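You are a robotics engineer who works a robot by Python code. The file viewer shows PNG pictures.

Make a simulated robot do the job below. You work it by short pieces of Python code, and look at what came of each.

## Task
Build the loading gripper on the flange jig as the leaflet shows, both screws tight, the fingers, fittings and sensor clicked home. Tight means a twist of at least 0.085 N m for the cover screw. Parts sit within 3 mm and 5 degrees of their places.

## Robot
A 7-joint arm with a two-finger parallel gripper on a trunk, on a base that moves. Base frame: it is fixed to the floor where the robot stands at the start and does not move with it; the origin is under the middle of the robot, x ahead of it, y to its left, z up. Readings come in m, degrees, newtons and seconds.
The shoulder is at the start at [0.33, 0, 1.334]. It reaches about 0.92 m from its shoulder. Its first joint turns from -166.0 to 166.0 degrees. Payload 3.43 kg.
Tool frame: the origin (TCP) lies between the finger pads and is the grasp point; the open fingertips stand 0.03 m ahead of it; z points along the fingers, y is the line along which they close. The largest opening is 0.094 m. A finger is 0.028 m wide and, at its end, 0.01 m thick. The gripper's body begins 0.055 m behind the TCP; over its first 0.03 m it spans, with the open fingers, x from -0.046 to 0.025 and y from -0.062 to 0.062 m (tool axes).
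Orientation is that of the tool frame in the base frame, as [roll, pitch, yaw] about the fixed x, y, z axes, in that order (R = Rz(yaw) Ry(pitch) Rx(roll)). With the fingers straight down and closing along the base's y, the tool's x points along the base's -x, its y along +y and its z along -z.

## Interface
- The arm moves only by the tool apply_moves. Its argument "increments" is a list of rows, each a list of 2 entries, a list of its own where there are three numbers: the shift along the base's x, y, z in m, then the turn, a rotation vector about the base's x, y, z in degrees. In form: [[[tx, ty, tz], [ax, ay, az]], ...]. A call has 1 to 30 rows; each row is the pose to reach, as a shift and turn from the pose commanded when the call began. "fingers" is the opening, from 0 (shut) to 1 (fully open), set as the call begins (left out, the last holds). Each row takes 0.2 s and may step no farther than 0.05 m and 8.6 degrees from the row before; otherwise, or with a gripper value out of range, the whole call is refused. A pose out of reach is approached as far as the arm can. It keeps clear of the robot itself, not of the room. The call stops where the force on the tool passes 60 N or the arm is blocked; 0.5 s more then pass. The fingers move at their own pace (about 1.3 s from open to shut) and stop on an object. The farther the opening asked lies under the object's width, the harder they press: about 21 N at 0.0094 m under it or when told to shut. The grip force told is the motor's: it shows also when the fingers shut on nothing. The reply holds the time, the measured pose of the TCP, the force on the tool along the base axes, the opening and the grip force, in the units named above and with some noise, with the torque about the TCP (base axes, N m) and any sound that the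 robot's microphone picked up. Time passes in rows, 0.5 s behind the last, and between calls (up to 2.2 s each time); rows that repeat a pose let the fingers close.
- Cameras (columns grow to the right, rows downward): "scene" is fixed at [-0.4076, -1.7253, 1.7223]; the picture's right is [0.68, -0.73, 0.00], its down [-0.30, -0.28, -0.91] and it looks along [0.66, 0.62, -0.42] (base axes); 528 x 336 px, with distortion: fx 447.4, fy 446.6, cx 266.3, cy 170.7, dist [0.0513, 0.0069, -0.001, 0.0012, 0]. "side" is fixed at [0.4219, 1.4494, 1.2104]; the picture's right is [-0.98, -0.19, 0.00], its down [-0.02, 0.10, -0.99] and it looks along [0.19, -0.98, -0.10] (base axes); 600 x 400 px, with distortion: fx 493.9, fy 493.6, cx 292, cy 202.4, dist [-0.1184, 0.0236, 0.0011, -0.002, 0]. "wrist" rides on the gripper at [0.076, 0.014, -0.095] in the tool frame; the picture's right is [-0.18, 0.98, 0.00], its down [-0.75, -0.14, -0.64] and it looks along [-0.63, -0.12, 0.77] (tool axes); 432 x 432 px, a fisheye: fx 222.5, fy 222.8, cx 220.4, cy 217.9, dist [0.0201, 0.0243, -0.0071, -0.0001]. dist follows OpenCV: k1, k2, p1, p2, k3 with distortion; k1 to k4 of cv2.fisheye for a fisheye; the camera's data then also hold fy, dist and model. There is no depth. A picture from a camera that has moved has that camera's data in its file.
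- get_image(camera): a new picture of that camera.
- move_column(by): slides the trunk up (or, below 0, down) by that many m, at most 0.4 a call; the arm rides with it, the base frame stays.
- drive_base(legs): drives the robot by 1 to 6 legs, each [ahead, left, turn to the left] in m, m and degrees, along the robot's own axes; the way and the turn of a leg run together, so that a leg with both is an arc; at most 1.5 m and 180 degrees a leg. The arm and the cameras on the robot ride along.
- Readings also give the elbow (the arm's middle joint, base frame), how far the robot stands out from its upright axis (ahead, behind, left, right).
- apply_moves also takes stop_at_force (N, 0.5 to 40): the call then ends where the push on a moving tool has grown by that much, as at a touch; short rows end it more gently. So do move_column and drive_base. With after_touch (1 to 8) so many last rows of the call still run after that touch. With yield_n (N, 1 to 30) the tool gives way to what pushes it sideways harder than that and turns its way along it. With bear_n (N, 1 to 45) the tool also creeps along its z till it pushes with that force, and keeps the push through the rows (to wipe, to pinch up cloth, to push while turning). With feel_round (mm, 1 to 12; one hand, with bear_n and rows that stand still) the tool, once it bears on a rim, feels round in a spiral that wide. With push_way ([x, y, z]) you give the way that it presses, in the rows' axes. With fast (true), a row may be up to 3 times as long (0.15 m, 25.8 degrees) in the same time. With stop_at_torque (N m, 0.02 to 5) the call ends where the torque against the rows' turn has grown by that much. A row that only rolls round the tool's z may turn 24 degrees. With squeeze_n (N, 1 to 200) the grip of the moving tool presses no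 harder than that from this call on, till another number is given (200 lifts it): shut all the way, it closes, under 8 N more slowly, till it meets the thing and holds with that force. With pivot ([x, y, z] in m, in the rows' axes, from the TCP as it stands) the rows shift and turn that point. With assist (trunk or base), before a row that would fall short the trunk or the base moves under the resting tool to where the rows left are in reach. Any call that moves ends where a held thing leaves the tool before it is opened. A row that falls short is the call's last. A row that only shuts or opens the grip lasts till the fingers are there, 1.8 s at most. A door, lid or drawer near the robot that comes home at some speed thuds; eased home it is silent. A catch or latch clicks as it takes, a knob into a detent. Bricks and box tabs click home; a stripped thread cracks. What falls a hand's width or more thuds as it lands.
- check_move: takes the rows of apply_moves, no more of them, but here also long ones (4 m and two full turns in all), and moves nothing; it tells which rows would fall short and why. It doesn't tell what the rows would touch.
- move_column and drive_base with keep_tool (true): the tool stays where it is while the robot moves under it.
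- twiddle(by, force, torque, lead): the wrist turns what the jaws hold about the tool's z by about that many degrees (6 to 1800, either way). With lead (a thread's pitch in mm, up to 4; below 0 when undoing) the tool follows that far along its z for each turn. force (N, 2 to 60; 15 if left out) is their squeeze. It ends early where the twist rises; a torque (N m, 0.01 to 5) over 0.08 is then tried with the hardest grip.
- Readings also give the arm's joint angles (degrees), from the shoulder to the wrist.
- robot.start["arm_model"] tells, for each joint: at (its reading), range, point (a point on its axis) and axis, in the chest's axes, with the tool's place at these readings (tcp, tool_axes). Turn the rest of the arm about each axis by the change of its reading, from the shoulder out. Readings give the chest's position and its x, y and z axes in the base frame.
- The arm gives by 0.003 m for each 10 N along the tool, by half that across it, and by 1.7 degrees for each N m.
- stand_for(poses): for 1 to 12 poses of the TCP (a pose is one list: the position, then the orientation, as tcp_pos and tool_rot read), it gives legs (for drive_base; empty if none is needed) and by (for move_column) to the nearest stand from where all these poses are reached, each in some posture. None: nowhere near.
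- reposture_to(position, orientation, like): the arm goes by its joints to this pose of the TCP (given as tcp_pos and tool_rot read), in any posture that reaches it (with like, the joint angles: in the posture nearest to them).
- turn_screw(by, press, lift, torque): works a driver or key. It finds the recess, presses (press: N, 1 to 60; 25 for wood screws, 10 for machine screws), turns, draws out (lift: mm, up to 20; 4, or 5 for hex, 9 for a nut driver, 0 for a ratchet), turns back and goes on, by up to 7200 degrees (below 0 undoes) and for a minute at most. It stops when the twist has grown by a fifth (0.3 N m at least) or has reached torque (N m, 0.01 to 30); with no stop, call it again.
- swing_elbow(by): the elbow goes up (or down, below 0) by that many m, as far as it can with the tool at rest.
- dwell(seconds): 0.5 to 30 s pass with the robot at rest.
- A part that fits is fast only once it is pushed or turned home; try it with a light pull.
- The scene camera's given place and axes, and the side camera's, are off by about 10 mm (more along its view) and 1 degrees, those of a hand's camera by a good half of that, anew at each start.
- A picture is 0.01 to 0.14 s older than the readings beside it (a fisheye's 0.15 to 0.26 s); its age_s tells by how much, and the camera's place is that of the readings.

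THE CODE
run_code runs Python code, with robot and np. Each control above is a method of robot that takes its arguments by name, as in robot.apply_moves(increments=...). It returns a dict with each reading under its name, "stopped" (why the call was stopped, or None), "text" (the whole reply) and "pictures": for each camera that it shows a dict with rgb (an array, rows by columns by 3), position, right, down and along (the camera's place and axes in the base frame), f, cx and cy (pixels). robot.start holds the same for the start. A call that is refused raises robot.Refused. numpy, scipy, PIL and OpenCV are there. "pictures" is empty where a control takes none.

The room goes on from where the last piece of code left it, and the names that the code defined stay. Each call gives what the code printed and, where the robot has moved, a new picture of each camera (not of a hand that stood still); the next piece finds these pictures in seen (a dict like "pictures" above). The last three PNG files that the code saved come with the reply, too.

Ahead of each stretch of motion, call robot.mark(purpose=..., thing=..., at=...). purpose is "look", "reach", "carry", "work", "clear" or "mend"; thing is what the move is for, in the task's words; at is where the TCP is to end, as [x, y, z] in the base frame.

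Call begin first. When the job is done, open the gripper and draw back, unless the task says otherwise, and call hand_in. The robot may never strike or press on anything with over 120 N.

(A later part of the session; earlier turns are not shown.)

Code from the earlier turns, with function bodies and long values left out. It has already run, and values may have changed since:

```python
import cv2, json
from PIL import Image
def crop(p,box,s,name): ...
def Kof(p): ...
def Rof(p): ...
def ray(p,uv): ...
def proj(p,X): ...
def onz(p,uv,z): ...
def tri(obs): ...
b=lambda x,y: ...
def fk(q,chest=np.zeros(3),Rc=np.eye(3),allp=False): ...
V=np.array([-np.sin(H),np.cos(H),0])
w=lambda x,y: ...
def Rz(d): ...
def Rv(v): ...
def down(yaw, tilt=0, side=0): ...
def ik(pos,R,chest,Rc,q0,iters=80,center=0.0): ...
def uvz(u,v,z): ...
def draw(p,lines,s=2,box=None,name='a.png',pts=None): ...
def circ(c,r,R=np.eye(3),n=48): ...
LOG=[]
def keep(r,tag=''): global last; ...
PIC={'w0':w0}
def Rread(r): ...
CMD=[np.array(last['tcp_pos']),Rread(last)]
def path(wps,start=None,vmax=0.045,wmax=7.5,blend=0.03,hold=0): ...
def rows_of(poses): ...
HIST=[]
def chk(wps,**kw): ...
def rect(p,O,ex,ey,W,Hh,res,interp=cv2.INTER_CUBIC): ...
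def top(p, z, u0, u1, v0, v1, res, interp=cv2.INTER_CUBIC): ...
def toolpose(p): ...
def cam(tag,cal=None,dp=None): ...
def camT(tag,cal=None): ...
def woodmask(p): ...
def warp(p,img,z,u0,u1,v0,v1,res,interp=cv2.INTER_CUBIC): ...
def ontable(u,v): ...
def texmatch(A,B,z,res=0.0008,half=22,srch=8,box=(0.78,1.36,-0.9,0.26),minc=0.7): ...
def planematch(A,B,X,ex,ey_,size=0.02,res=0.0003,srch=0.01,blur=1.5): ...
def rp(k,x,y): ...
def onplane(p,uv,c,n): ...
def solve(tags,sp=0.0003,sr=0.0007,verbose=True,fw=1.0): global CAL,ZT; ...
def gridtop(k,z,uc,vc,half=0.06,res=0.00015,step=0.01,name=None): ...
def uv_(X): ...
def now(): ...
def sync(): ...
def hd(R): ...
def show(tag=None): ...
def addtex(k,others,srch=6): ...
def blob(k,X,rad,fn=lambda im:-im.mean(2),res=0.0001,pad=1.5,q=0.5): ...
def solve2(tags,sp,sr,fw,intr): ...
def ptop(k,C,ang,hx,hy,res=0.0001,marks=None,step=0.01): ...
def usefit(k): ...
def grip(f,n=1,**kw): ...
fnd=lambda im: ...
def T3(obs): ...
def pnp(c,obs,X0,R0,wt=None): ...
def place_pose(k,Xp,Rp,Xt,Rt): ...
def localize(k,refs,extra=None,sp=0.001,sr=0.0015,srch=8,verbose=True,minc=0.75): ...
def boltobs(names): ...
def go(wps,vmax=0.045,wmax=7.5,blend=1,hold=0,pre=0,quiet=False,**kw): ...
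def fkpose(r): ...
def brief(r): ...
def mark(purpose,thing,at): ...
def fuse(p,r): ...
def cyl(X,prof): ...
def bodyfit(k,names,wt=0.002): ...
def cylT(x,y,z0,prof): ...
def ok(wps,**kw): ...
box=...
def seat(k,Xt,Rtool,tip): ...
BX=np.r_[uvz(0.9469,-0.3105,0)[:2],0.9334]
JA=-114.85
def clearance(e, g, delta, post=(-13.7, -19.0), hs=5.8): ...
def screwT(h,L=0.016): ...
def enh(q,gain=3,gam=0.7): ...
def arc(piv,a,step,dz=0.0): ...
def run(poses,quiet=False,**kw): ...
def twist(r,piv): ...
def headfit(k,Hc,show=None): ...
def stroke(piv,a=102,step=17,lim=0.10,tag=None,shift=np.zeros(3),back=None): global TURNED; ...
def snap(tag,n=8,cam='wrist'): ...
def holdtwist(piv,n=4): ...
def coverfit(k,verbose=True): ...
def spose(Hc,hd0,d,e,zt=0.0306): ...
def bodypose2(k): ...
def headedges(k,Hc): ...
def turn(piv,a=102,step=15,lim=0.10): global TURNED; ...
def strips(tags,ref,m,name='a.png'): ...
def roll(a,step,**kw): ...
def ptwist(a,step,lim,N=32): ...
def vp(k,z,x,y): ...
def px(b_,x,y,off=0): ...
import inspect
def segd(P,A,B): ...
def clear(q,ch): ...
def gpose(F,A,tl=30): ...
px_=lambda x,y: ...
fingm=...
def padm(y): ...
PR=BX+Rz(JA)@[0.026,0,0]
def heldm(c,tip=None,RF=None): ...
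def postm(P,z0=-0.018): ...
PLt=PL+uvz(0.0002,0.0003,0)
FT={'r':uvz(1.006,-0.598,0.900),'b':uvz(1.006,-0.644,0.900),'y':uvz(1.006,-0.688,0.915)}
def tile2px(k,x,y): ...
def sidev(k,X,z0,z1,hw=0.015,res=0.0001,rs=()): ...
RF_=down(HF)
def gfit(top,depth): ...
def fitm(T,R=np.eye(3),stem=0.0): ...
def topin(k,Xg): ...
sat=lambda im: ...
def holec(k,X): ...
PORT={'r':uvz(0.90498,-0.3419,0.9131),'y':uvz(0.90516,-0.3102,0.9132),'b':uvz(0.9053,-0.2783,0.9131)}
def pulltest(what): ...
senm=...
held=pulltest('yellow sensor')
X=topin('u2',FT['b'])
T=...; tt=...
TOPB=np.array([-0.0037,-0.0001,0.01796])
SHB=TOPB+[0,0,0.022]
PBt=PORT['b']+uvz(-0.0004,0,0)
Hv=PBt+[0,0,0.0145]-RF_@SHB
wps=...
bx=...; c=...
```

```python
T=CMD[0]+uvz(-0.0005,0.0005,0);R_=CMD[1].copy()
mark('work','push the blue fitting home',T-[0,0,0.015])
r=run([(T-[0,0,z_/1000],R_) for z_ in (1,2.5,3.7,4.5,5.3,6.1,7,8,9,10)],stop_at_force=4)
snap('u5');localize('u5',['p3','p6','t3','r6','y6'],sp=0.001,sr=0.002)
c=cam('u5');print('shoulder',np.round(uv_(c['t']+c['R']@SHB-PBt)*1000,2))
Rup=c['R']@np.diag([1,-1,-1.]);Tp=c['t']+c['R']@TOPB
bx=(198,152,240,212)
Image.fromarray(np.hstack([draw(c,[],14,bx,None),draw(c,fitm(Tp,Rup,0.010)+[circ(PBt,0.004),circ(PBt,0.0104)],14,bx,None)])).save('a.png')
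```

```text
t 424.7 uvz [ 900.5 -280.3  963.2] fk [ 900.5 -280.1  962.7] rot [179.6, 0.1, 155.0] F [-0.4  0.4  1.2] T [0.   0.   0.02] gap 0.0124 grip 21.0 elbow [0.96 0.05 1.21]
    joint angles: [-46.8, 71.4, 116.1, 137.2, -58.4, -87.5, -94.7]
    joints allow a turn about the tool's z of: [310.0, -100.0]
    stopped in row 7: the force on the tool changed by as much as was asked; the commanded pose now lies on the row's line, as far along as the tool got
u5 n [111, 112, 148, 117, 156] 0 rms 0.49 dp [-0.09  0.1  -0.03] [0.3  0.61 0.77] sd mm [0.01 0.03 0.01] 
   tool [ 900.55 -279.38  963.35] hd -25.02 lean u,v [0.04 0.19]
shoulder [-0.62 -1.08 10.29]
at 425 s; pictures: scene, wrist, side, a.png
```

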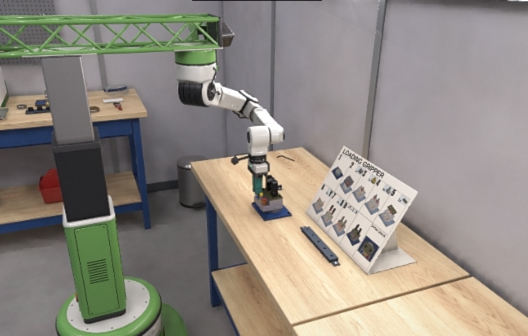

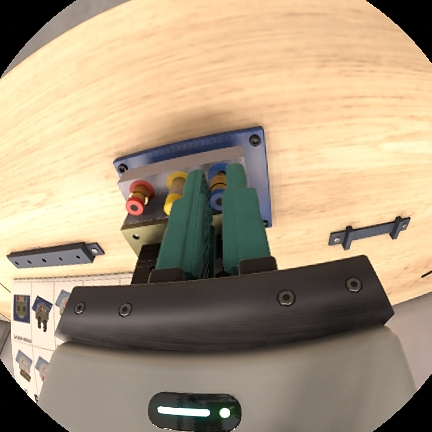

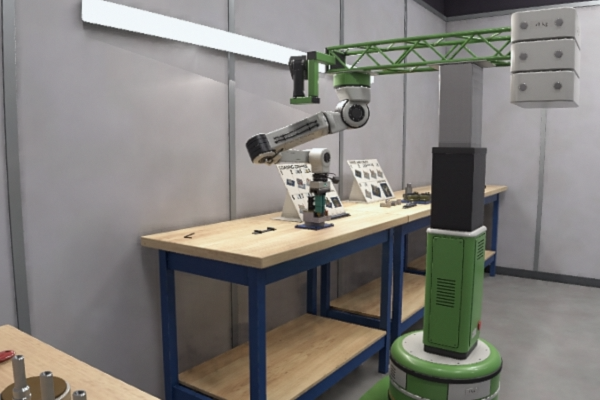

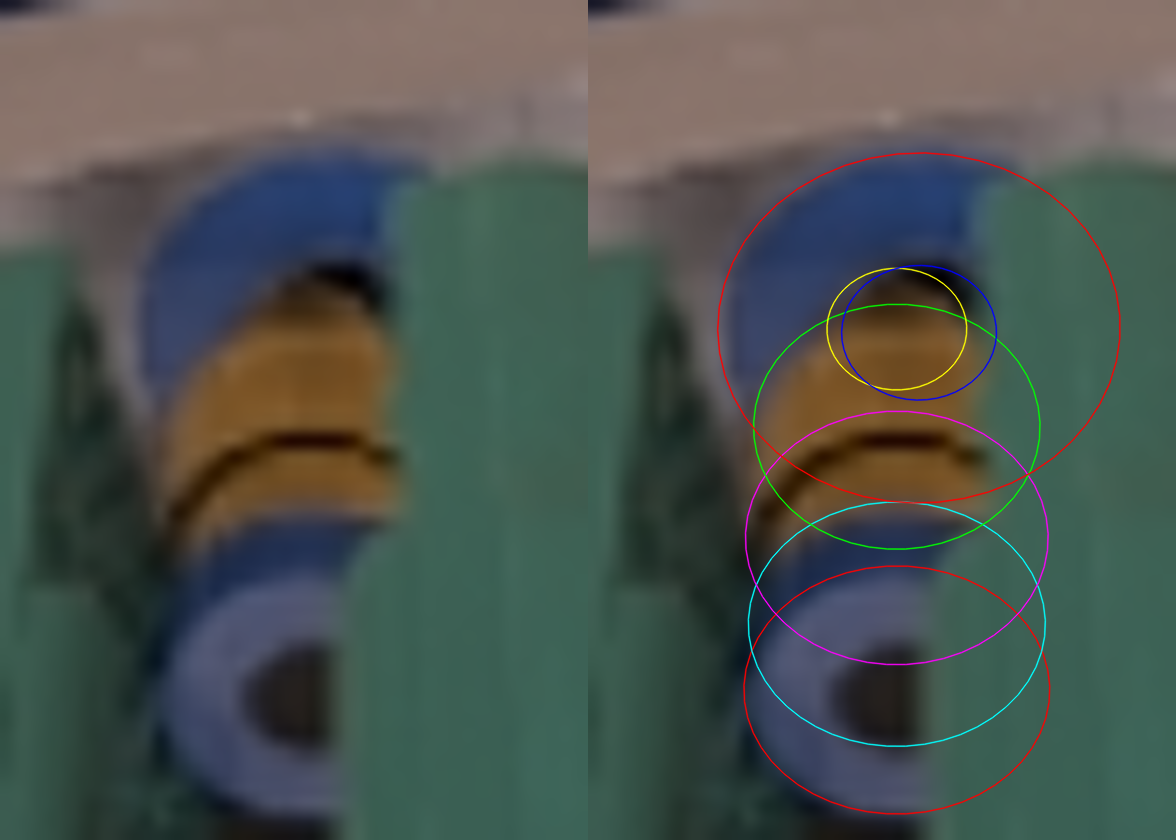

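```python
T=CMD[0].copy();R_=CMD[1].copy()
ps=[(T+uvz(0.0001*s_,0.0011*s_,-z_),R_) for s_,z_ in ((0.2,0.0002),(0.45,0.0004),(0.7,0.0006),(0.9,0.0008),(1,0.0011),(1,0.0016),(1,0.0024),(1,0.0034),(1,0.0045))]
r=run(ps,stop_at_force=6)
snap('u6');localize('u6',['p3','p6','t3','r6','y6'],sp=0.001,sr=0.002)
c=cam('u6');print('shoulder',np.round(uv_(c['t']+c['R']@SHB-PBt)*1000,2))
Rup=c['R']@np.diag([1,-1,-1.]);Tp=c['t']+c['R']@TOPB
bx=(198,156,240,216)
Image.fromarray(np.hstack([draw(c,[],14,bx,None),draw(c,fitm(Tp,Rup,0.010)+[circ(PBt,0.004),circ(PBt,0.0104)],14,bx,None)])).save('a.png')
```

```text
t 427.0 uvz [ 900.4 -276.5  958.4] fk [ 900.8 -278.2  958.6] rot [179.6, 0.1, 155.0] F [-0.8 -0.9 -0.1] T [-0.01 -0.   -0.02] gap 0.0124 grip 20.7 elbow [0.96 0.04 1.2 ]
    joint angles: [-47.3, 71.3, 116.8, 136.9, -57.8, -87.0, -94.2]
    joints allow a turn about the tool's z of: [310.0, -100.0]
u6 n [110, 111, 148, 117, 156] 0 rms 0.46 dp [-0.08  0.11  0.02] [0.67 0.48 0.86] sd mm [0.01 0.02 0.01] 
   tool [ 900.8  -277.44  959.41] hd -25.02 lean u,v [0.02 0.18]
shoulder [-0.38  0.86  6.35]
at 427 s; pictures: scene, wrist, side, a.png
```

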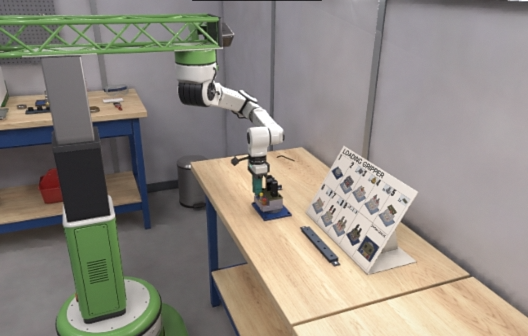

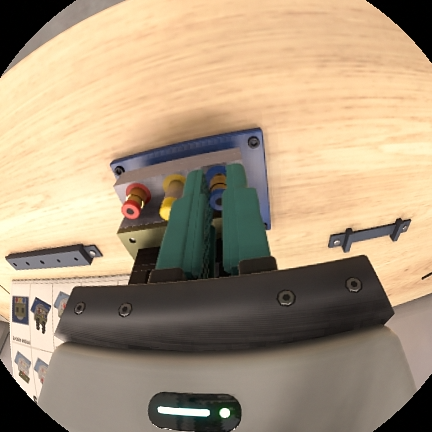

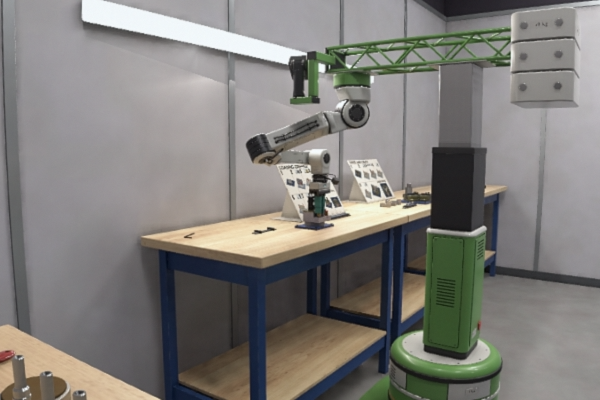

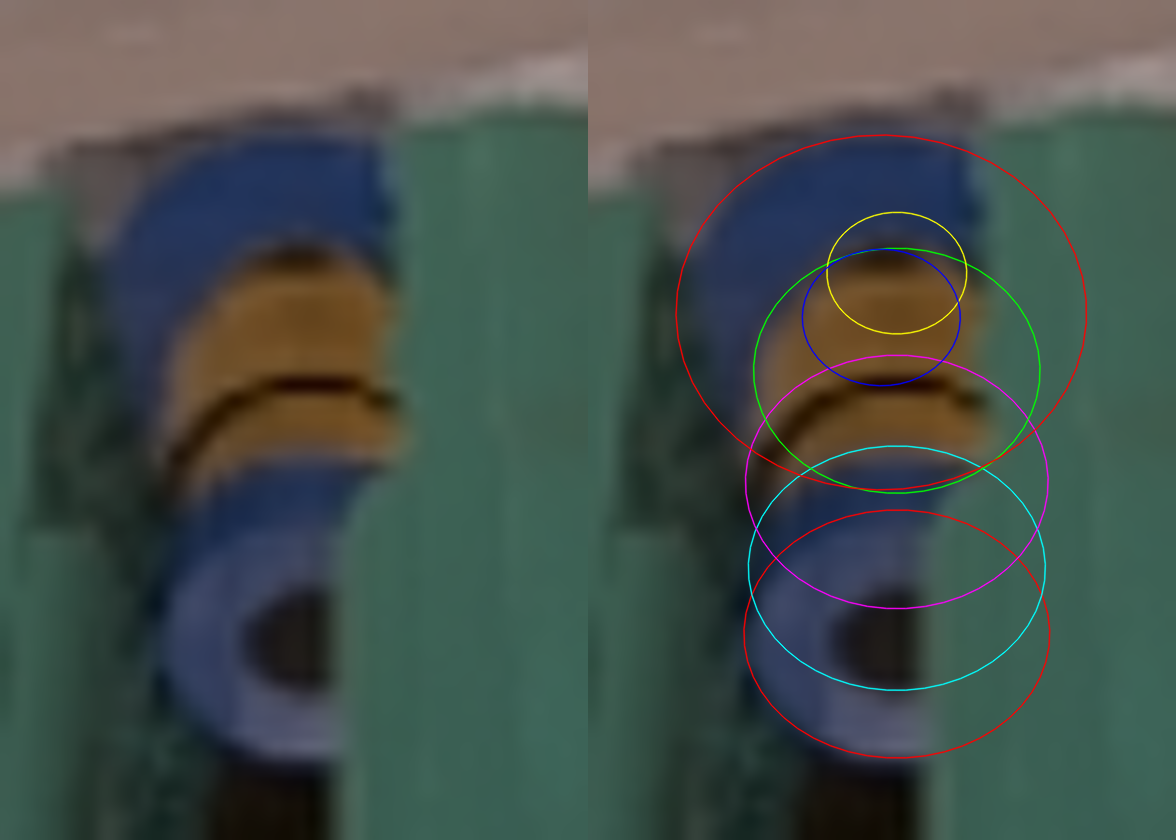

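```python
T=CMD[0]+uvz(0,-0.0003,0);R_=CMD[1].copy()
r=run([(T-[0,0,0.001*i],R_) for i in range(1,15)],stop_at_force=13)
snap('u7');localize('u7',['p3','p6','t3','r6','y6'],sp=0.001,sr=0.002)
c=cam('u7');print('shoulder',np.round(uv_(c['t']+c['R']@SHB-PBt)*1000,2))
Rup=c['R']@np.diag([1,-1,-1.]);Tp=c['t']+c['R']@TOPB
bx=(198,160,240,220)
Image.fromarray(np.hstack([draw(enh(c,1.4,0.8),[],14,bx,None),draw(enh(c,1.4,0.8),fitm(Tp,Rup)+[circ(PBt,0.007)],14,bx,None)])).save('a.png')
```

```text
t 429.9 uvz [ 900.7 -277.6  951.9] fk [ 900.1 -279.2  951.7] rot [179.6, 0.2, 155.0] F [-0.9  1.1  1.4] T [-0.04 -0.01 -0.03] gap 0.0124 grip 20.7 elbow [0.96 0.04 1.2 ]
    joint angles: [-47.4, 70.7, 117.7, 136.3, -56.8, -86.5, -93.9]
    joints allow a turn about the tool's z of: [310.0, -110.0]
    heard: snap
    stopped in row 12: the force on the tool changed by as much as was asked; the commanded pose now lies on the row's line, as far along as the tool got
u7 n [105, 107, 143, 112, 150] 0 rms 0.45 dp [-0.04  0.05  0.04] [1.02 0.38 0.54] sd mm [0.01 0.02 0.01] 
   tool [ 900.6  -277.97  952.45] hd -25.03 lean u,v [0.06 0.16]
shoulder [-0.56  0.31 -0.61]
at 430 s; pictures: scene, wrist, side, a.png
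```

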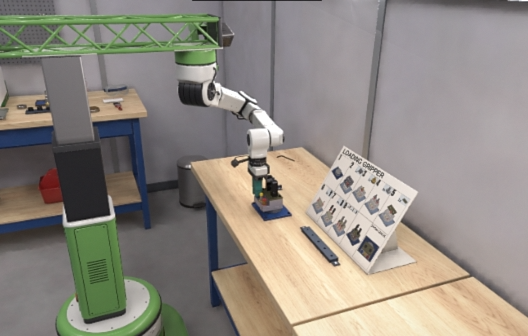

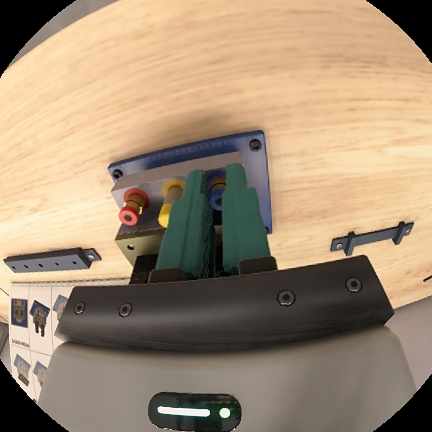

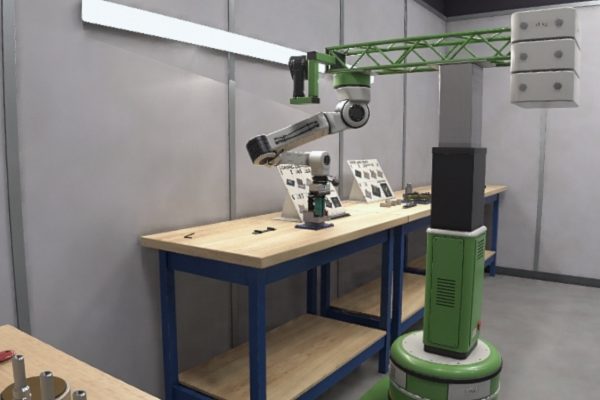

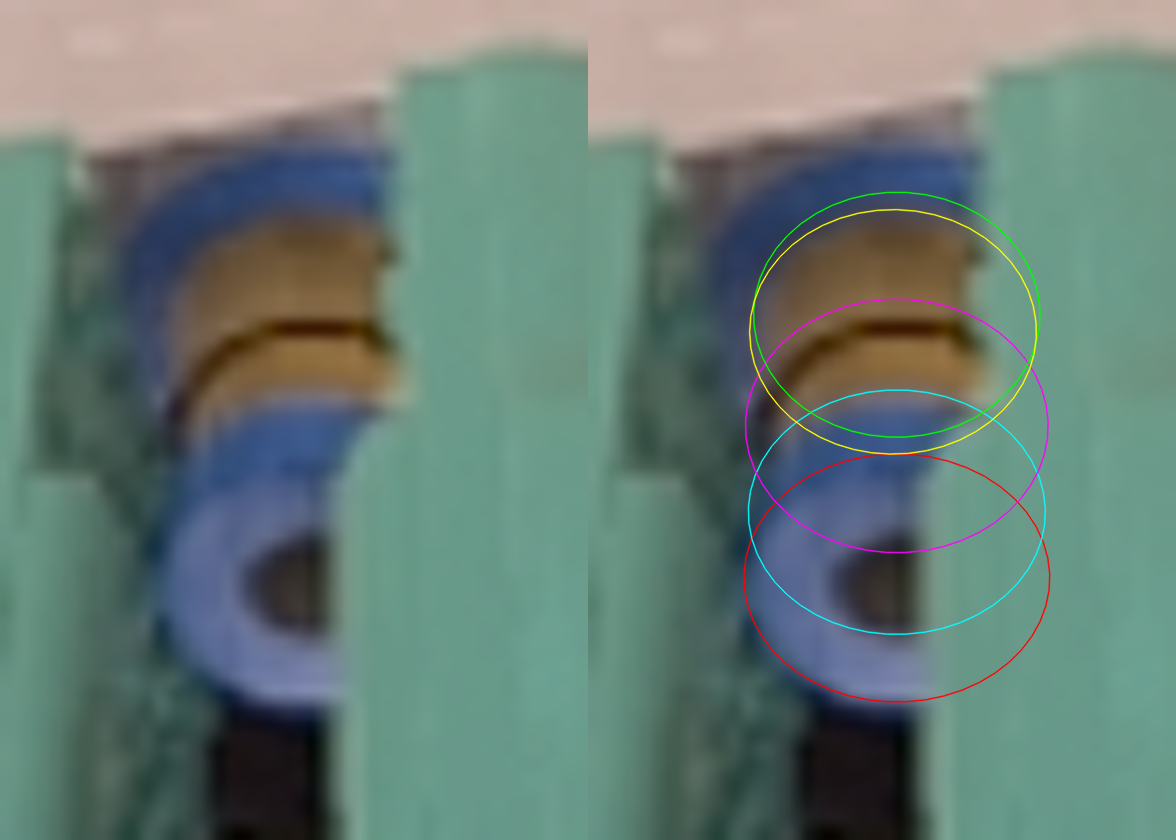

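```python
held=pulltest('blue fitting');print(held)
if held:
    snap('u8');localize('u8',['p3','p6','t3','r6','y6'],sp=0.001,sr=0.002);usefit('u8')
    END=uvz(0.92,-0.315,1.11)
    w1_=[(CMD[0]+uvz(-0.001,0.001,0.045),RF_,0.018)]
    w2_=[(uvz(0.903,-0.29,1.06),RF_),(END,RF_,0.025)]
    if ok(w1_+w2_):
        mark('clear','blue fitting and the finished gripper',END);grip(0.22)
        r=go(w1_,blend=0)
        r=go(w2_,fingers=1.0,hold=2)
        snap('z1');localize('z1',['p3','p6','t3','j1'],sp=0.001,sr=0.002)
        crop(PIC['z1'],(150,80,300,230),6,'a.png')
        sc=snap('sc30',8,'scene');sdd=snap('side30',8,'side');crop(sc,(230,155,320,235),10,'b.png');crop(sdd,(280,175,360,245),10,'c.png')
```

```text
t 431.2 uvz [ 900.8 -277.4  951.9] fk [ 900.8 -278.7  951.5] rot [179.6, 0.2, 155.0] F [-1.6 -0.3  1.2] T [-0.05 -0.02 -0.01] gap 0.0124 grip 21.1 elbow [0.96 0.04 1.2 ]
    joint angles: [-47.5, 70.7, 117.7, 136.2, -56.8, -86.5, -93.8]
    joints allow a turn about the tool's z of: [310.0, -110.0]
    stopped in row 4: the force on the tool changed by as much as was asked; the commanded pose now lies on the row's line, as far along as the tool got
rose mm 0.0
True
u8 n [106, 108, 143, 113, 150] 0 rms 0.45 dp [-0.06  0.06 -0.01] [0.72 0.34 0.65] sd mm [0.01 0.02 0.01] 
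   tool [ 900.74 -277.79  952.45] hd -25.04 lean u,v [0.06 0.16]
t 431.9 uvz [ 901.1 -277.3  951.6] fk [ 900.8 -278.7  951.5] rot [179.6, 0.2, 155.0] F [ 0.8  0.  -0.4] T [ 0.01 -0.03 -0.01] gap 0.0203 grip 0.1 elbow [0.96 0.04 1.2 ]
    mean force: [-0.29, -0.2, 0.42]
    joint angles: [-47.5, 70.7, 117.7, 136.2, -56.8, -86.5, -93.8]
    joints allow a turn about the tool's z of: [310.0, -110.0]
t 432.9 uvz [ 901.3 -278.2  997.7] fk [ 900.6 -278.   996.9] rot [179.6, 0.1, 155.0] F [-0.5  0.3  0.1] T [-0.02  0.01 -0.01] gap 0.0203 grip 0.1 elbow [0.97 0.05 1.22]
    joint angles: [-46.9, 73.1, 110.9, 140.3, -63.3, -90.6, -95.7]
    joints allow a turn about the tool's z of: [310.0, -90.0]
t 434.6 uvz [ 920.4 -314.5 1112.3] fk [ 919.9 -314.2 1112.3] rot [179.8, 0.1, 155.5] F [-0.1  0.5  0.1] T [ 0.01  0.02 -0.04] gap 0.0941 grip 0.1 elbow [ 1.02 -0.    1.27]
    mean force: [0.02, 0.37, 0.44]
    joint angles: [-35.9, 79.6, 89.5, 139.6, -83.6, -98.4, -102.9]
    joints allow a turn about the tool's z of: [270.0, -70.0]
z1 n [122, 122, 223, 20] 0 rms 0.57 dp [-0.09  0.12 -0.05] [0.35 0.45 0.59] sd mm [0.03 0.05 0.02] 
   tool [ 920.09 -313.94 1112.65] hd -24.57 lean u,v [0.03 0.03]
at 435 s; pictures: scene, wrist, side, a.png, b.png, c.png
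```

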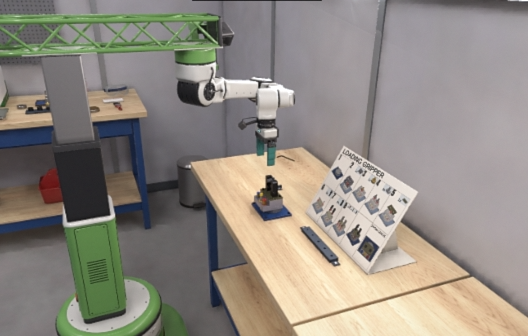

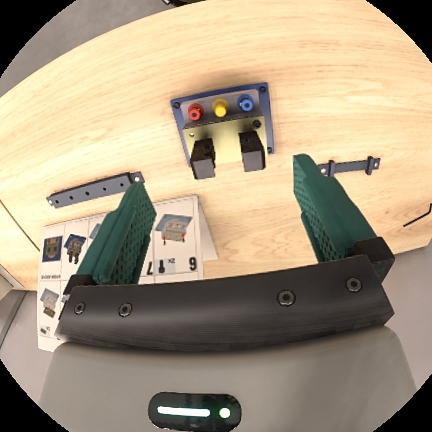

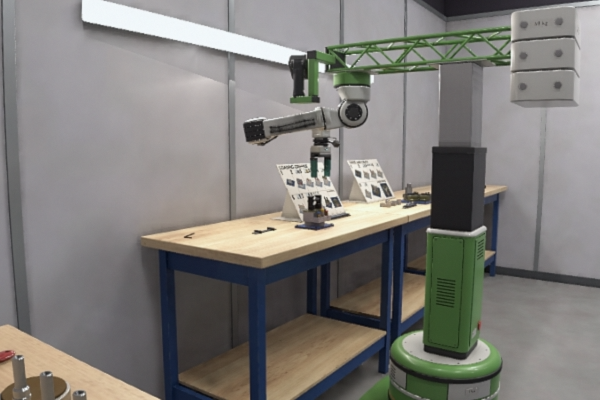

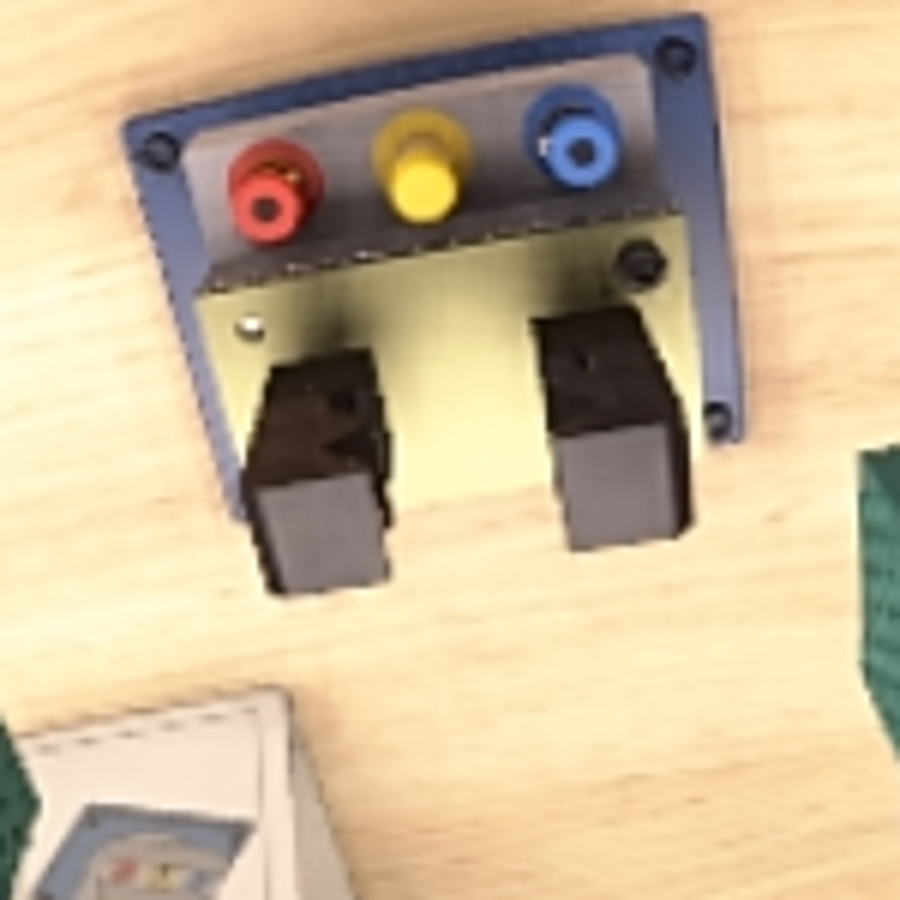

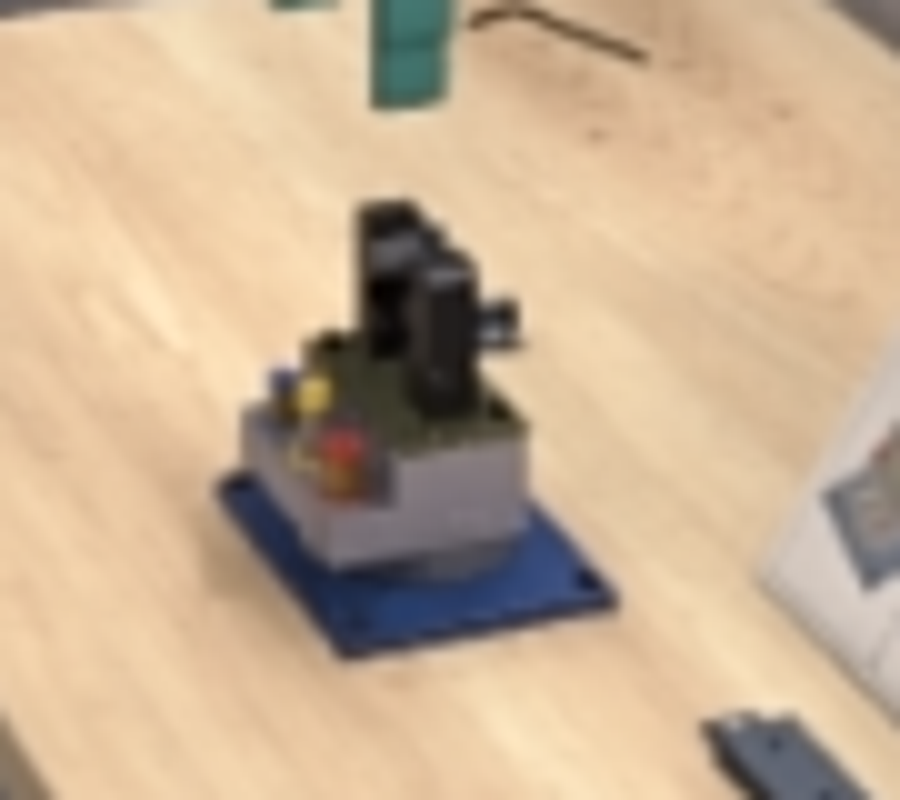

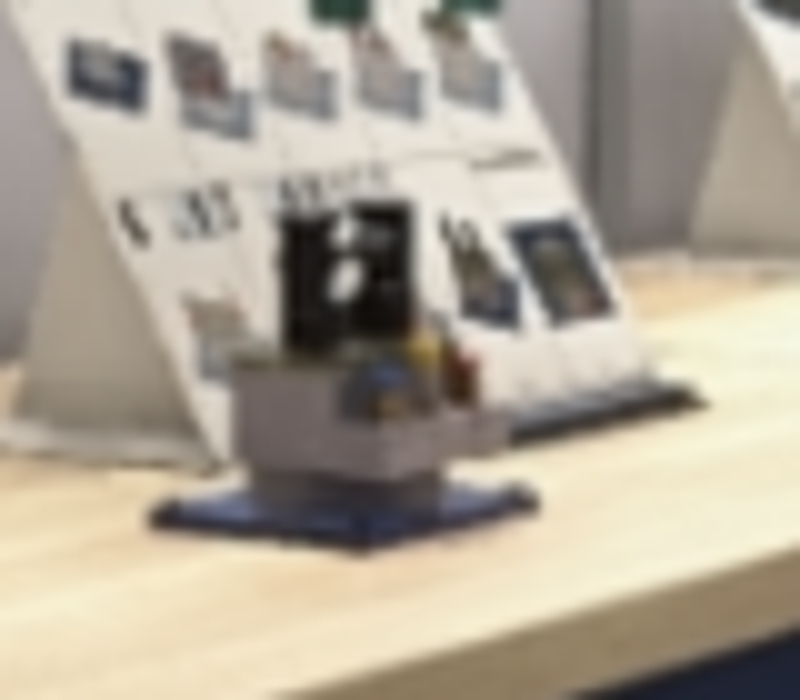

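```python
c=cam('z1')
L=fingm(PR-[0,0,0.017],Rz(JA+180))[:2]+fingm(PLt-[0,0,0.017],Rz(JA))[:2]+fitm(PORT['r']+[0,0,0.022])[:1]+senm(PORT['y']+[0,0,0.0313])[:1]+fitm(PORT['b']+[0,0,0.022])[:1]+box(BX,Rz(JA),0.095,0.0556,0.0055,0.0055)[:1]
draw(enh(c,1.2,0.8),L,9,(165,80,280,185),'a.png')
for n_ in 'rb':
    X=topin('z1',PORT[n_]+[0,0,0.0217]);print(n_,'top off axis mm',np.round(uv_(X-PORT[n_])*1000,2))
# leaflet's last panels, rectified from the picture taken on the way
e1=-V;e2=-(uvz(0.151,0,0.255));e2=e2/np.linalg.norm(e2)
O_=uvz(1.06,-0.39,0.861)-e2*0.15
im=rect(cam('l1'),O_+e1*0.06,e1,e2,0.36,0.155,0.0003)
Image.fromarray(im).save('b.png')
s0=robot.start['pictures']['scene']['rgb'];s1=PIC['sc30']['rgb']
Image.fromarray(np.hstack([cv2.resize(x[130:336,170:480],None,fx=2,fy=2,interpolation=cv2.INTER_CUBIC) for x in (s0,s1)])).save('c.png')
```

```text
r top off axis mm [-0.19  0.27 21.7 ]
b top off axis mm [-0.13  0.36 21.7 ]
at 435 s; pictures: a.png, b.png, c.png
```

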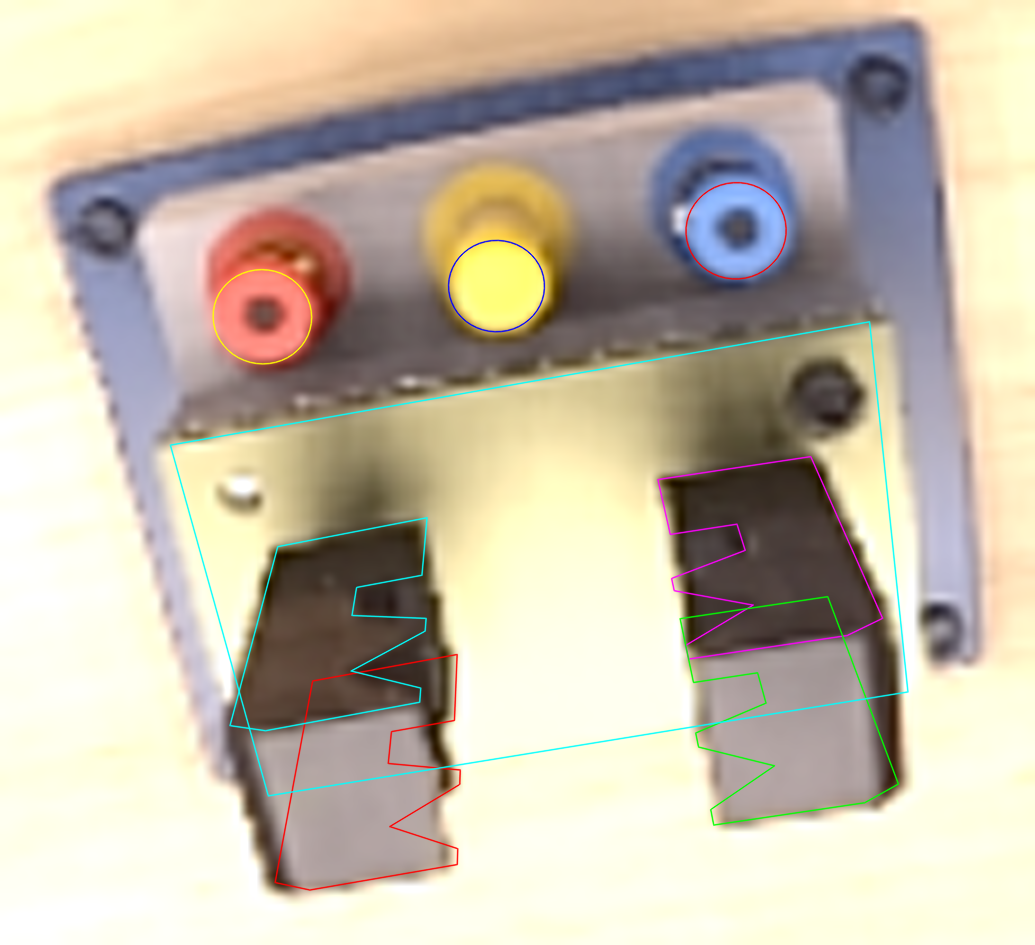

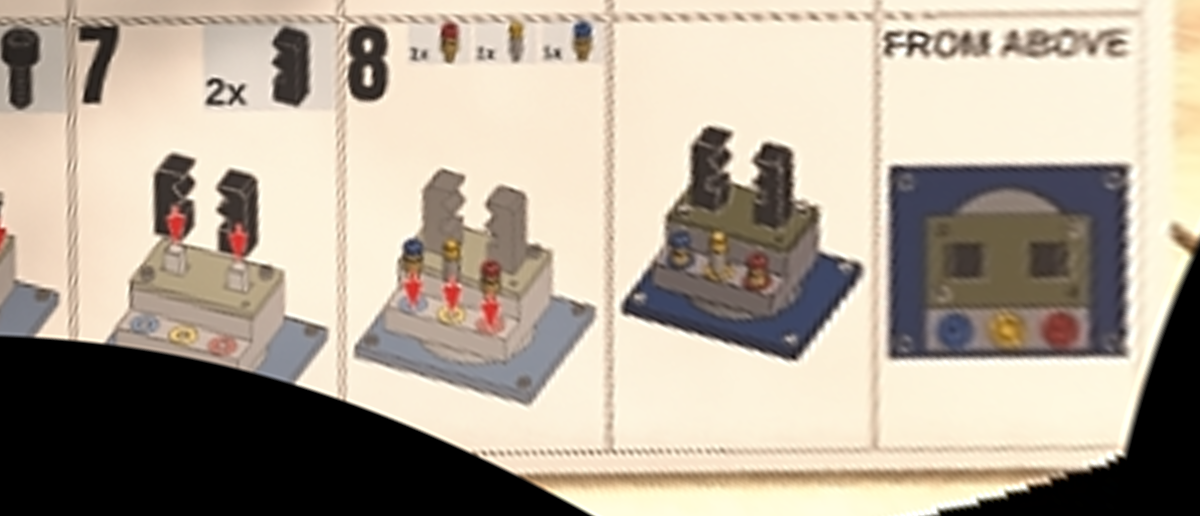

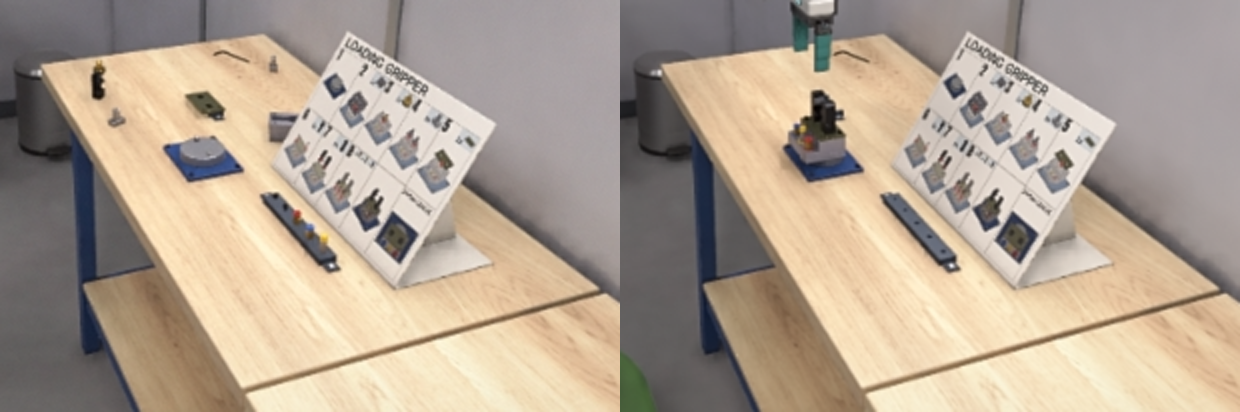

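```python
for T_,R_,h_ in HIST:
    if 215<h_['time_s']<240 or 316<h_['time_s']<329:
        ex_=[l for l in h_['text'].split('\n') if l.startswith(('stopped','heard','mean'))]
        print(h_['time_s'],'hd',round(h_['tool_rot'][2]-180,1),'Fz',h_['force'][2],'Tz',h_['ft_torque'][2],[e_[:70] for e_ in ex_])
```

```text
216.1 hd -36.6 Fz -0.3 Tz 0.0 []
217.5 hd -36.5 Fz -0.6 Tz -0.02 []
219.3 hd -36.5 Fz 31.0 Tz 0.01 ['mean force: [0.86, 0.47, 27.28]']
221.9 hd -60.0 Fz 33.2 Tz 0.06 []
224.8 hd -60.6 Fz 44.5 Tz -0.02 ['mean force: [1.04, 0.26, 41.25]']
225.7 hd -61.3 Fz 0.4 Tz 0.01 ['stopped in row 2: the torque grew by the amount asked; the commanded p']
228.6 hd -34.4 Fz 2.9 Tz 0.03 []
230.1 hd -34.6 Fz 41.8 Tz 0.04 ['mean force: [0.55, 0.97, 34.43]']
231.0 hd -35.6 Fz 2.6 Tz 0.02 ['stopped in row 2: the torque grew by the amount asked; the commanded p']
232.5 hd -35.6 Fz 40.2 Tz -0.05 ['mean force: [1.0, -0.32, 33.88]']
234.3 hd -62.9 Fz 42.7 Tz 0.11 []
235.3 hd -63.5 Fz 1.6 Tz -0.01 []
237.3 hd -24.6 Fz -0.3 Tz 0.0 []
238.6 hd -24.6 Fz -0.2 Tz -0.01 []
317.3 hd -35.0 Fz -0.4 Tz -0.02 []
318.6 hd -35.0 Fz -0.4 Tz -0.01 []
320.2 hd -34.6 Fz 39.8 Tz 0.0 ['mean force: [1.91, 0.58, 33.82]']
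322.6 hd -58.4 Fz 42.1 Tz 0.04 []
323.4 hd -58.9 Fz 0.4 Tz 0.02 ['stopped in row 2: the torque grew by the amount asked; the commanded p']
324.9 hd -59.0 Fz 42.9 Tz 0.03 ['mean force: [2.41, 1.11, 35.59]']
326.7 hd -83.4 Fz 45.3 Tz 0.04 []
328.4 hd -84.1 Fz 0.4 Tz -0.02 []
at 435 s; pictures: none, as the robot has not moved
```

```python
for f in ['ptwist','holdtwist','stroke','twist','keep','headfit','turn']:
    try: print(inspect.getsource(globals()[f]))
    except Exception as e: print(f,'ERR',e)
print(type(LOG),len(LOG),type(LOG[-1]))
for T_,R_,h_ in HIST:
    if 320<h_['time_s']<327 or 224<h_['time_s']<235: print(h_['text'].replace('\n',' | ')[:900],'\n')
```

```text
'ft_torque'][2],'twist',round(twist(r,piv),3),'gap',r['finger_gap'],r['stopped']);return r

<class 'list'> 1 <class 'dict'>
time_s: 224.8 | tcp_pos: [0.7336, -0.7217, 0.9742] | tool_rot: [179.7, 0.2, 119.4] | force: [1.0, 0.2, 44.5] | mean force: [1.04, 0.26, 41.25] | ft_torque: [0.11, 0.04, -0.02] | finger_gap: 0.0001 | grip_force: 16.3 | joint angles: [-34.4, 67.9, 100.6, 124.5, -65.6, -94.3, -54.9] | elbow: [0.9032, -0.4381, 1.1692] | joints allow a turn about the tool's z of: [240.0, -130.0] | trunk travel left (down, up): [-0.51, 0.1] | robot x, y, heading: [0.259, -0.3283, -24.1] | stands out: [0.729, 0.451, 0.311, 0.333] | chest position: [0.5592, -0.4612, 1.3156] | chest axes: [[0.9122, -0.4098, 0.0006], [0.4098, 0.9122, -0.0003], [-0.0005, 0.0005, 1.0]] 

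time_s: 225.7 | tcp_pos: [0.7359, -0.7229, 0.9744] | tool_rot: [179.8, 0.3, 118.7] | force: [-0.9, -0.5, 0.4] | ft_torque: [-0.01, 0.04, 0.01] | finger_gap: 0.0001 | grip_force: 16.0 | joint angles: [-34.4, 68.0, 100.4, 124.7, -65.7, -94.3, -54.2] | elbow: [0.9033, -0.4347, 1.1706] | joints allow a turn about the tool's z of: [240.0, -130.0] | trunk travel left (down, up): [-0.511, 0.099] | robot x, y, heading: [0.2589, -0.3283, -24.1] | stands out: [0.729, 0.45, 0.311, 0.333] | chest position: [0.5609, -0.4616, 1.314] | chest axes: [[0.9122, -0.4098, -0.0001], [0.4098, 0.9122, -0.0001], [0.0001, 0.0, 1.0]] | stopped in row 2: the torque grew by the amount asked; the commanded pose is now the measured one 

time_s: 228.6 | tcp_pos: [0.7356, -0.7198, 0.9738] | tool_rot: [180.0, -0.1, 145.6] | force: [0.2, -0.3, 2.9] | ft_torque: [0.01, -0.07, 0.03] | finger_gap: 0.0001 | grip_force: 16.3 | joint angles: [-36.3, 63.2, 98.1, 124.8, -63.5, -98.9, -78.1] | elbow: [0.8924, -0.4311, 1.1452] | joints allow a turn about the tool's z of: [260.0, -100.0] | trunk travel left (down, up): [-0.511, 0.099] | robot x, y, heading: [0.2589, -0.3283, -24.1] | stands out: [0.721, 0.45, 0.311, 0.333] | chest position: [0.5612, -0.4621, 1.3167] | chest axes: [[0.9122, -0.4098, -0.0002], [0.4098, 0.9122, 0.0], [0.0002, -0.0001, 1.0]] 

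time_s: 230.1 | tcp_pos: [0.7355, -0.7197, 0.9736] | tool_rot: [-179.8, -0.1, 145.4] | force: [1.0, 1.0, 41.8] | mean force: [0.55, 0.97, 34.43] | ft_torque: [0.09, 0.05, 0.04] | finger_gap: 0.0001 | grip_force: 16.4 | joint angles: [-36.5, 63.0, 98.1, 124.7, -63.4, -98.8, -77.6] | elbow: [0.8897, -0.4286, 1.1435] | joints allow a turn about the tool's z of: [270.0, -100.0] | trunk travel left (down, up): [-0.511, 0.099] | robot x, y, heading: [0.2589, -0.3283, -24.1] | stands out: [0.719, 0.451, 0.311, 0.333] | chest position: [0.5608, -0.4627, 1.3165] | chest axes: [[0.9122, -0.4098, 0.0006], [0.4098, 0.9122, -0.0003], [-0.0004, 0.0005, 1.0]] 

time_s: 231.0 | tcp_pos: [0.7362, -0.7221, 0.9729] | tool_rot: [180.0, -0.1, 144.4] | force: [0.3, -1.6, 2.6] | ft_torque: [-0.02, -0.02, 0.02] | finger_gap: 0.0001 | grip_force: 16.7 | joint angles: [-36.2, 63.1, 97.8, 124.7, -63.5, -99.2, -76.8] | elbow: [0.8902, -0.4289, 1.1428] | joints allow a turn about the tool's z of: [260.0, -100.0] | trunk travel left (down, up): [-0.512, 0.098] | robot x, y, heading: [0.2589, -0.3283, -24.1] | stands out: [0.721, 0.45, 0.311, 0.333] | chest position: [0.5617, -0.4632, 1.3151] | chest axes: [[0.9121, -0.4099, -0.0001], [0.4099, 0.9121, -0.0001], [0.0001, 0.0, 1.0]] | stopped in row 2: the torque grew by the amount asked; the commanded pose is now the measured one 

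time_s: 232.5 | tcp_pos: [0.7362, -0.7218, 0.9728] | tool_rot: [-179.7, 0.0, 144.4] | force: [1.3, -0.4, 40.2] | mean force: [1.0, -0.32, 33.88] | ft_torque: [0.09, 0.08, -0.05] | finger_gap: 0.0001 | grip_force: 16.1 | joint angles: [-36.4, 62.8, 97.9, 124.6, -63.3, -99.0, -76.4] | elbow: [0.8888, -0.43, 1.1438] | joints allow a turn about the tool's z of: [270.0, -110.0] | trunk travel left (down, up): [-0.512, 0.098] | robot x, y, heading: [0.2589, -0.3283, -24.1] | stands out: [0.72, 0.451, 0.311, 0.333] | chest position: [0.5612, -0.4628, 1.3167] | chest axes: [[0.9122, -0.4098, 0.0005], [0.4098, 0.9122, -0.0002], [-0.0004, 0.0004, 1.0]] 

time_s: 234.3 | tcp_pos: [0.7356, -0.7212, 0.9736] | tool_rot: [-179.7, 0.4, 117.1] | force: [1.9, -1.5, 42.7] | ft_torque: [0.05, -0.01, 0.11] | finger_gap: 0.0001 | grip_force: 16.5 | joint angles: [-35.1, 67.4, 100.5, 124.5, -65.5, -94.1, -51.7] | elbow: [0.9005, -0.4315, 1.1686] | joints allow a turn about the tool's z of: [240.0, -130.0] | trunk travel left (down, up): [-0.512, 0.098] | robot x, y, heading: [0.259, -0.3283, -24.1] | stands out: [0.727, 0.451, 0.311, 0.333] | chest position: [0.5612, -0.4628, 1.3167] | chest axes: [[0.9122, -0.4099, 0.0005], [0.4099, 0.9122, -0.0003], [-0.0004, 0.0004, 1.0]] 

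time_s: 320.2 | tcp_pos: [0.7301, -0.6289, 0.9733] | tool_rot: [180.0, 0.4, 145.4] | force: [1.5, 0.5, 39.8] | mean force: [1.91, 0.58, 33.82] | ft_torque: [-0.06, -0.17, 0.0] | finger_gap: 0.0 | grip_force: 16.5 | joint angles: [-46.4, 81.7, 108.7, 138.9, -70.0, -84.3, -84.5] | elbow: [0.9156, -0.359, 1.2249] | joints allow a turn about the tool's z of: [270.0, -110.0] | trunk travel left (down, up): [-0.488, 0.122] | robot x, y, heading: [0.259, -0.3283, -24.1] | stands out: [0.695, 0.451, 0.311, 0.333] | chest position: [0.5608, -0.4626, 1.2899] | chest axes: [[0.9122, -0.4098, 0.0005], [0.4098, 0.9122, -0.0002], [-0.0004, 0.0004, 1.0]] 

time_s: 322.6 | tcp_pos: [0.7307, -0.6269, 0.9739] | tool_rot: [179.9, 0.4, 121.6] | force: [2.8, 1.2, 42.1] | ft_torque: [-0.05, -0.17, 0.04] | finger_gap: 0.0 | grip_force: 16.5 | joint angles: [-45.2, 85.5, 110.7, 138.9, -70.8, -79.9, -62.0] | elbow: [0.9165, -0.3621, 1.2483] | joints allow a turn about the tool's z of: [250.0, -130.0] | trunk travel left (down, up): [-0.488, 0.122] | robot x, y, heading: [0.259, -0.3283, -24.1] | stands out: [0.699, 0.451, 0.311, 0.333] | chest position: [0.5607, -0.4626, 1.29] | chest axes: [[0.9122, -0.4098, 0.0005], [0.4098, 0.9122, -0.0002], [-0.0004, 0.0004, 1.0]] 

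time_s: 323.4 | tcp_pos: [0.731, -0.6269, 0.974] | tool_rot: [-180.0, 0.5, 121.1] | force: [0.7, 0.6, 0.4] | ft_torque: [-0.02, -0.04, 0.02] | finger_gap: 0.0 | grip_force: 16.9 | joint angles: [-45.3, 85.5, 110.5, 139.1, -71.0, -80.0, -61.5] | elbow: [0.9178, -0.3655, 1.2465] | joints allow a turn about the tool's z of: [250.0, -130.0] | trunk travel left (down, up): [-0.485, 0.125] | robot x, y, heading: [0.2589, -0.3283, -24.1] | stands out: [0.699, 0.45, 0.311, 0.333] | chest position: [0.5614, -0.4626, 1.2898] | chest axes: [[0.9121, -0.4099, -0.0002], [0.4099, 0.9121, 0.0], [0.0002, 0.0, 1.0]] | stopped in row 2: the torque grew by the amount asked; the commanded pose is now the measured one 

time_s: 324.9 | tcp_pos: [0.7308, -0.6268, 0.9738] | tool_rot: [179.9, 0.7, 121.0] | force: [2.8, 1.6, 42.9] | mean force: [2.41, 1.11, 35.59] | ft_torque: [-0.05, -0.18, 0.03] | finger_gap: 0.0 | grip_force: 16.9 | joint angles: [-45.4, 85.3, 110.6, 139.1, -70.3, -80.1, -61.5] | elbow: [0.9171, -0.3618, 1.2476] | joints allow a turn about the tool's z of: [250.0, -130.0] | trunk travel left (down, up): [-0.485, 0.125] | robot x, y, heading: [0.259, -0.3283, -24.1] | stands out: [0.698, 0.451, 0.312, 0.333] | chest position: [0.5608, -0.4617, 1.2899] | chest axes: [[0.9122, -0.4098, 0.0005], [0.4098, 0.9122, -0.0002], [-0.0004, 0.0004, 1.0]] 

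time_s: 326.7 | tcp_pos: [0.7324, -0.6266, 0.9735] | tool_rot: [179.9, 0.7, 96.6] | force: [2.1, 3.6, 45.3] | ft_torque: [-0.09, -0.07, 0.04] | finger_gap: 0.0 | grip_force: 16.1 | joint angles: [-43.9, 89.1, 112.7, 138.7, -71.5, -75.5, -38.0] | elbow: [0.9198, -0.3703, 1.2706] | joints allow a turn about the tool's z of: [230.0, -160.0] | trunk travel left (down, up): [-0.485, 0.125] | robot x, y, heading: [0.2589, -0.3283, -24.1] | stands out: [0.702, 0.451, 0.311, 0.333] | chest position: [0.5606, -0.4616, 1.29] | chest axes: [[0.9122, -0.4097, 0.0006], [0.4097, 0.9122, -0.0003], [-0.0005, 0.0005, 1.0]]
at 435 s; pictures: none, as the robot has not moved
```

```python
for T_,R_,h_ in HIST:
    if 90<h_['time_s']<317 and h_['grip_force']>10:
        ex_=[l[:60] for l in h_['text'].split('\n') if l.startswith(('stopped','heard'))]
        print(h_['time_s'],'hd',round((h_['tool_rot'][2])%360-180,1),'z',h_['tcp_pos'][2],'Fz',h_['force'][2],'Tz',h_['ft_torque'][2],ex_)
```

```text
93.7 hd -112.0 z 0.9682 Fz 0.7 Tz 0.0 []
98.7 hd -111.8 z 0.9693 Fz -0.3 Tz 0.03 []
104.3 hd -111.8 z 0.97 Fz -2.9 Tz 0.05 []
109.2 hd -111.9 z 0.9708 Fz 1.2 Tz 0.0 []
114.9 hd -111.9 z 0.9705 Fz 2.0 Tz -0.06 []
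120.2 hd -111.7 z 0.9701 Fz 1.2 Tz 0.01 []
125.0 hd -111.8 z 0.9701 Fz 0.4 Tz -0.01 []
129.8 hd -111.9 z 0.97 Fz 0.0 Tz -0.03 []
134.6 hd -111.9 z 0.9698 Fz 0.7 Tz -0.04 []
139.2 hd -111.9 z 0.9691 Fz -0.4 Tz -0.07 []
144.2 hd -111.9 z 0.9699 Fz 0.4 Tz -0.02 []
149.2 hd -111.8 z 0.9686 Fz 0.6 Tz -0.01 []
154.6 hd -111.8 z 0.9712 Fz 2.6 Tz 0.01 []
161.0 hd -112.0 z 0.9697 Fz 0.0 Tz 0.07 []
168.4 hd -91.7 z 0.9696 Fz 1.7 Tz 0.0 []
170.9 hd -98.5 z 0.969 Fz 1.3 Tz -0.05 ['stopped in row 3: the torque grew by the amount asked; the c']
174.7 hd -46.6 z 0.9692 Fz 1.0 Tz 0.06 []
177.1 hd -67.4 z 0.9691 Fz 0.9 Tz 0.02 []
182.6 hd -114.6 z 0.969 Fz 1.1 Tz 0.02 []
189.5 hd -114.3 z 0.9704 Fz -0.8 Tz 0.05 []
195.7 hd -114.6 z 0.9677 Fz -0.2 Tz 0.03 []
201.8 hd -114.6 z 0.9688 Fz 0.6 Tz 0.02 []
212.0 hd -47.9 z 0.9695 Fz 1.3 Tz -0.02 ['stopped in row 3: the torque grew by the amount asked; the c']
212.9 hd -56.3 z 0.9687 Fz 0.7 Tz -0.02 ['stopped in row 3: the torque grew by the amount asked; the c']
214.2 hd -66.7 z 0.9686 Fz -0.8 Tz 0.03 []
217.5 hd -36.5 z 0.9731 Fz -0.6 Tz -0.02 []
219.3 hd -36.5 z 0.9727 Fz 31.0 Tz 0.01 []
221.9 hd -60.0 z 0.9742 Fz 33.2 Tz 0.06 []
224.8 hd -60.6 z 0.9742 Fz 44.5 Tz -0.02 []
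225.7 hd -61.3 z 0.9744 Fz 0.4 Tz 0.01 ['stopped in row 2: the torque grew by the amount asked; the c']
228.6 hd -34.4 z 0.9738 Fz 2.9 Tz 0.03 []
230.1 hd -34.6 z 0.9736 Fz 41.8 Tz 0.04 []
231.0 hd -35.6 z 0.9729 Fz 2.6 Tz 0.02 ['stopped in row 2: the torque grew by the amount asked; the c']
232.5 hd -35.6 z 0.9728 Fz 40.2 Tz -0.05 []
234.3 hd -62.9 z 0.9736 Fz 42.7 Tz 0.11 []
235.3 hd -63.5 z 0.9936 Fz 1.6 Tz -0.01 []
242.3 hd -10.5 z 0.9891 Fz 0.5 Tz -0.03 []
244.8 hd -10.5 z 0.9705 Fz 1.0 Tz 0.0 ['stopped in row 10: the force on the tool changed by as much ']
247.1 hd -115.8 z 0.9701 Fz 0.8 Tz 0.01 []
252.1 hd -115.9 z 0.9691 Fz 1.3 Tz -0.01 []
257.2 hd -115.6 z 0.9698 Fz 0.2 Tz 0.0 []
262.0 hd -115.5 z 0.968 Fz -0.2 Tz -0.02 []
267.1 hd -116.2 z 0.9686 Fz 0.9 Tz -0.06 []
272.1 hd -115.6 z 0.9694 Fz -0.4 Tz -0.02 []
277.4 hd -115.7 z 0.9698 Fz 0.6 Tz 0.01 []
282.4 hd -115.6 z 0.9674 Fz 0.4 Tz 0.0 []
287.3 hd -115.6 z 0.9692 Fz -0.6 Tz 0.01 []
292.5 hd -115.8 z 0.971 Fz 1.2 Tz -0.05 []
297.4 hd -115.6 z 0.97 Fz -0.1 Tz 0.02 []
302.5 hd -115.7 z 0.9678 Fz -0.1 Tz 0.02 []
307.8 hd -115.8 z 0.9692 Fz 0.0 Tz 0.01 []
312.8 hd -63.2 z 0.9689 Fz 1.2 Tz -0.04 ['stopped in row 6: the torque grew by the amount asked; the c']
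315.0 hd -107.3 z 0.9695 Fz 0.3 Tz 0.07 []
at 435 s; pictures: none, as the robot has not moved
```

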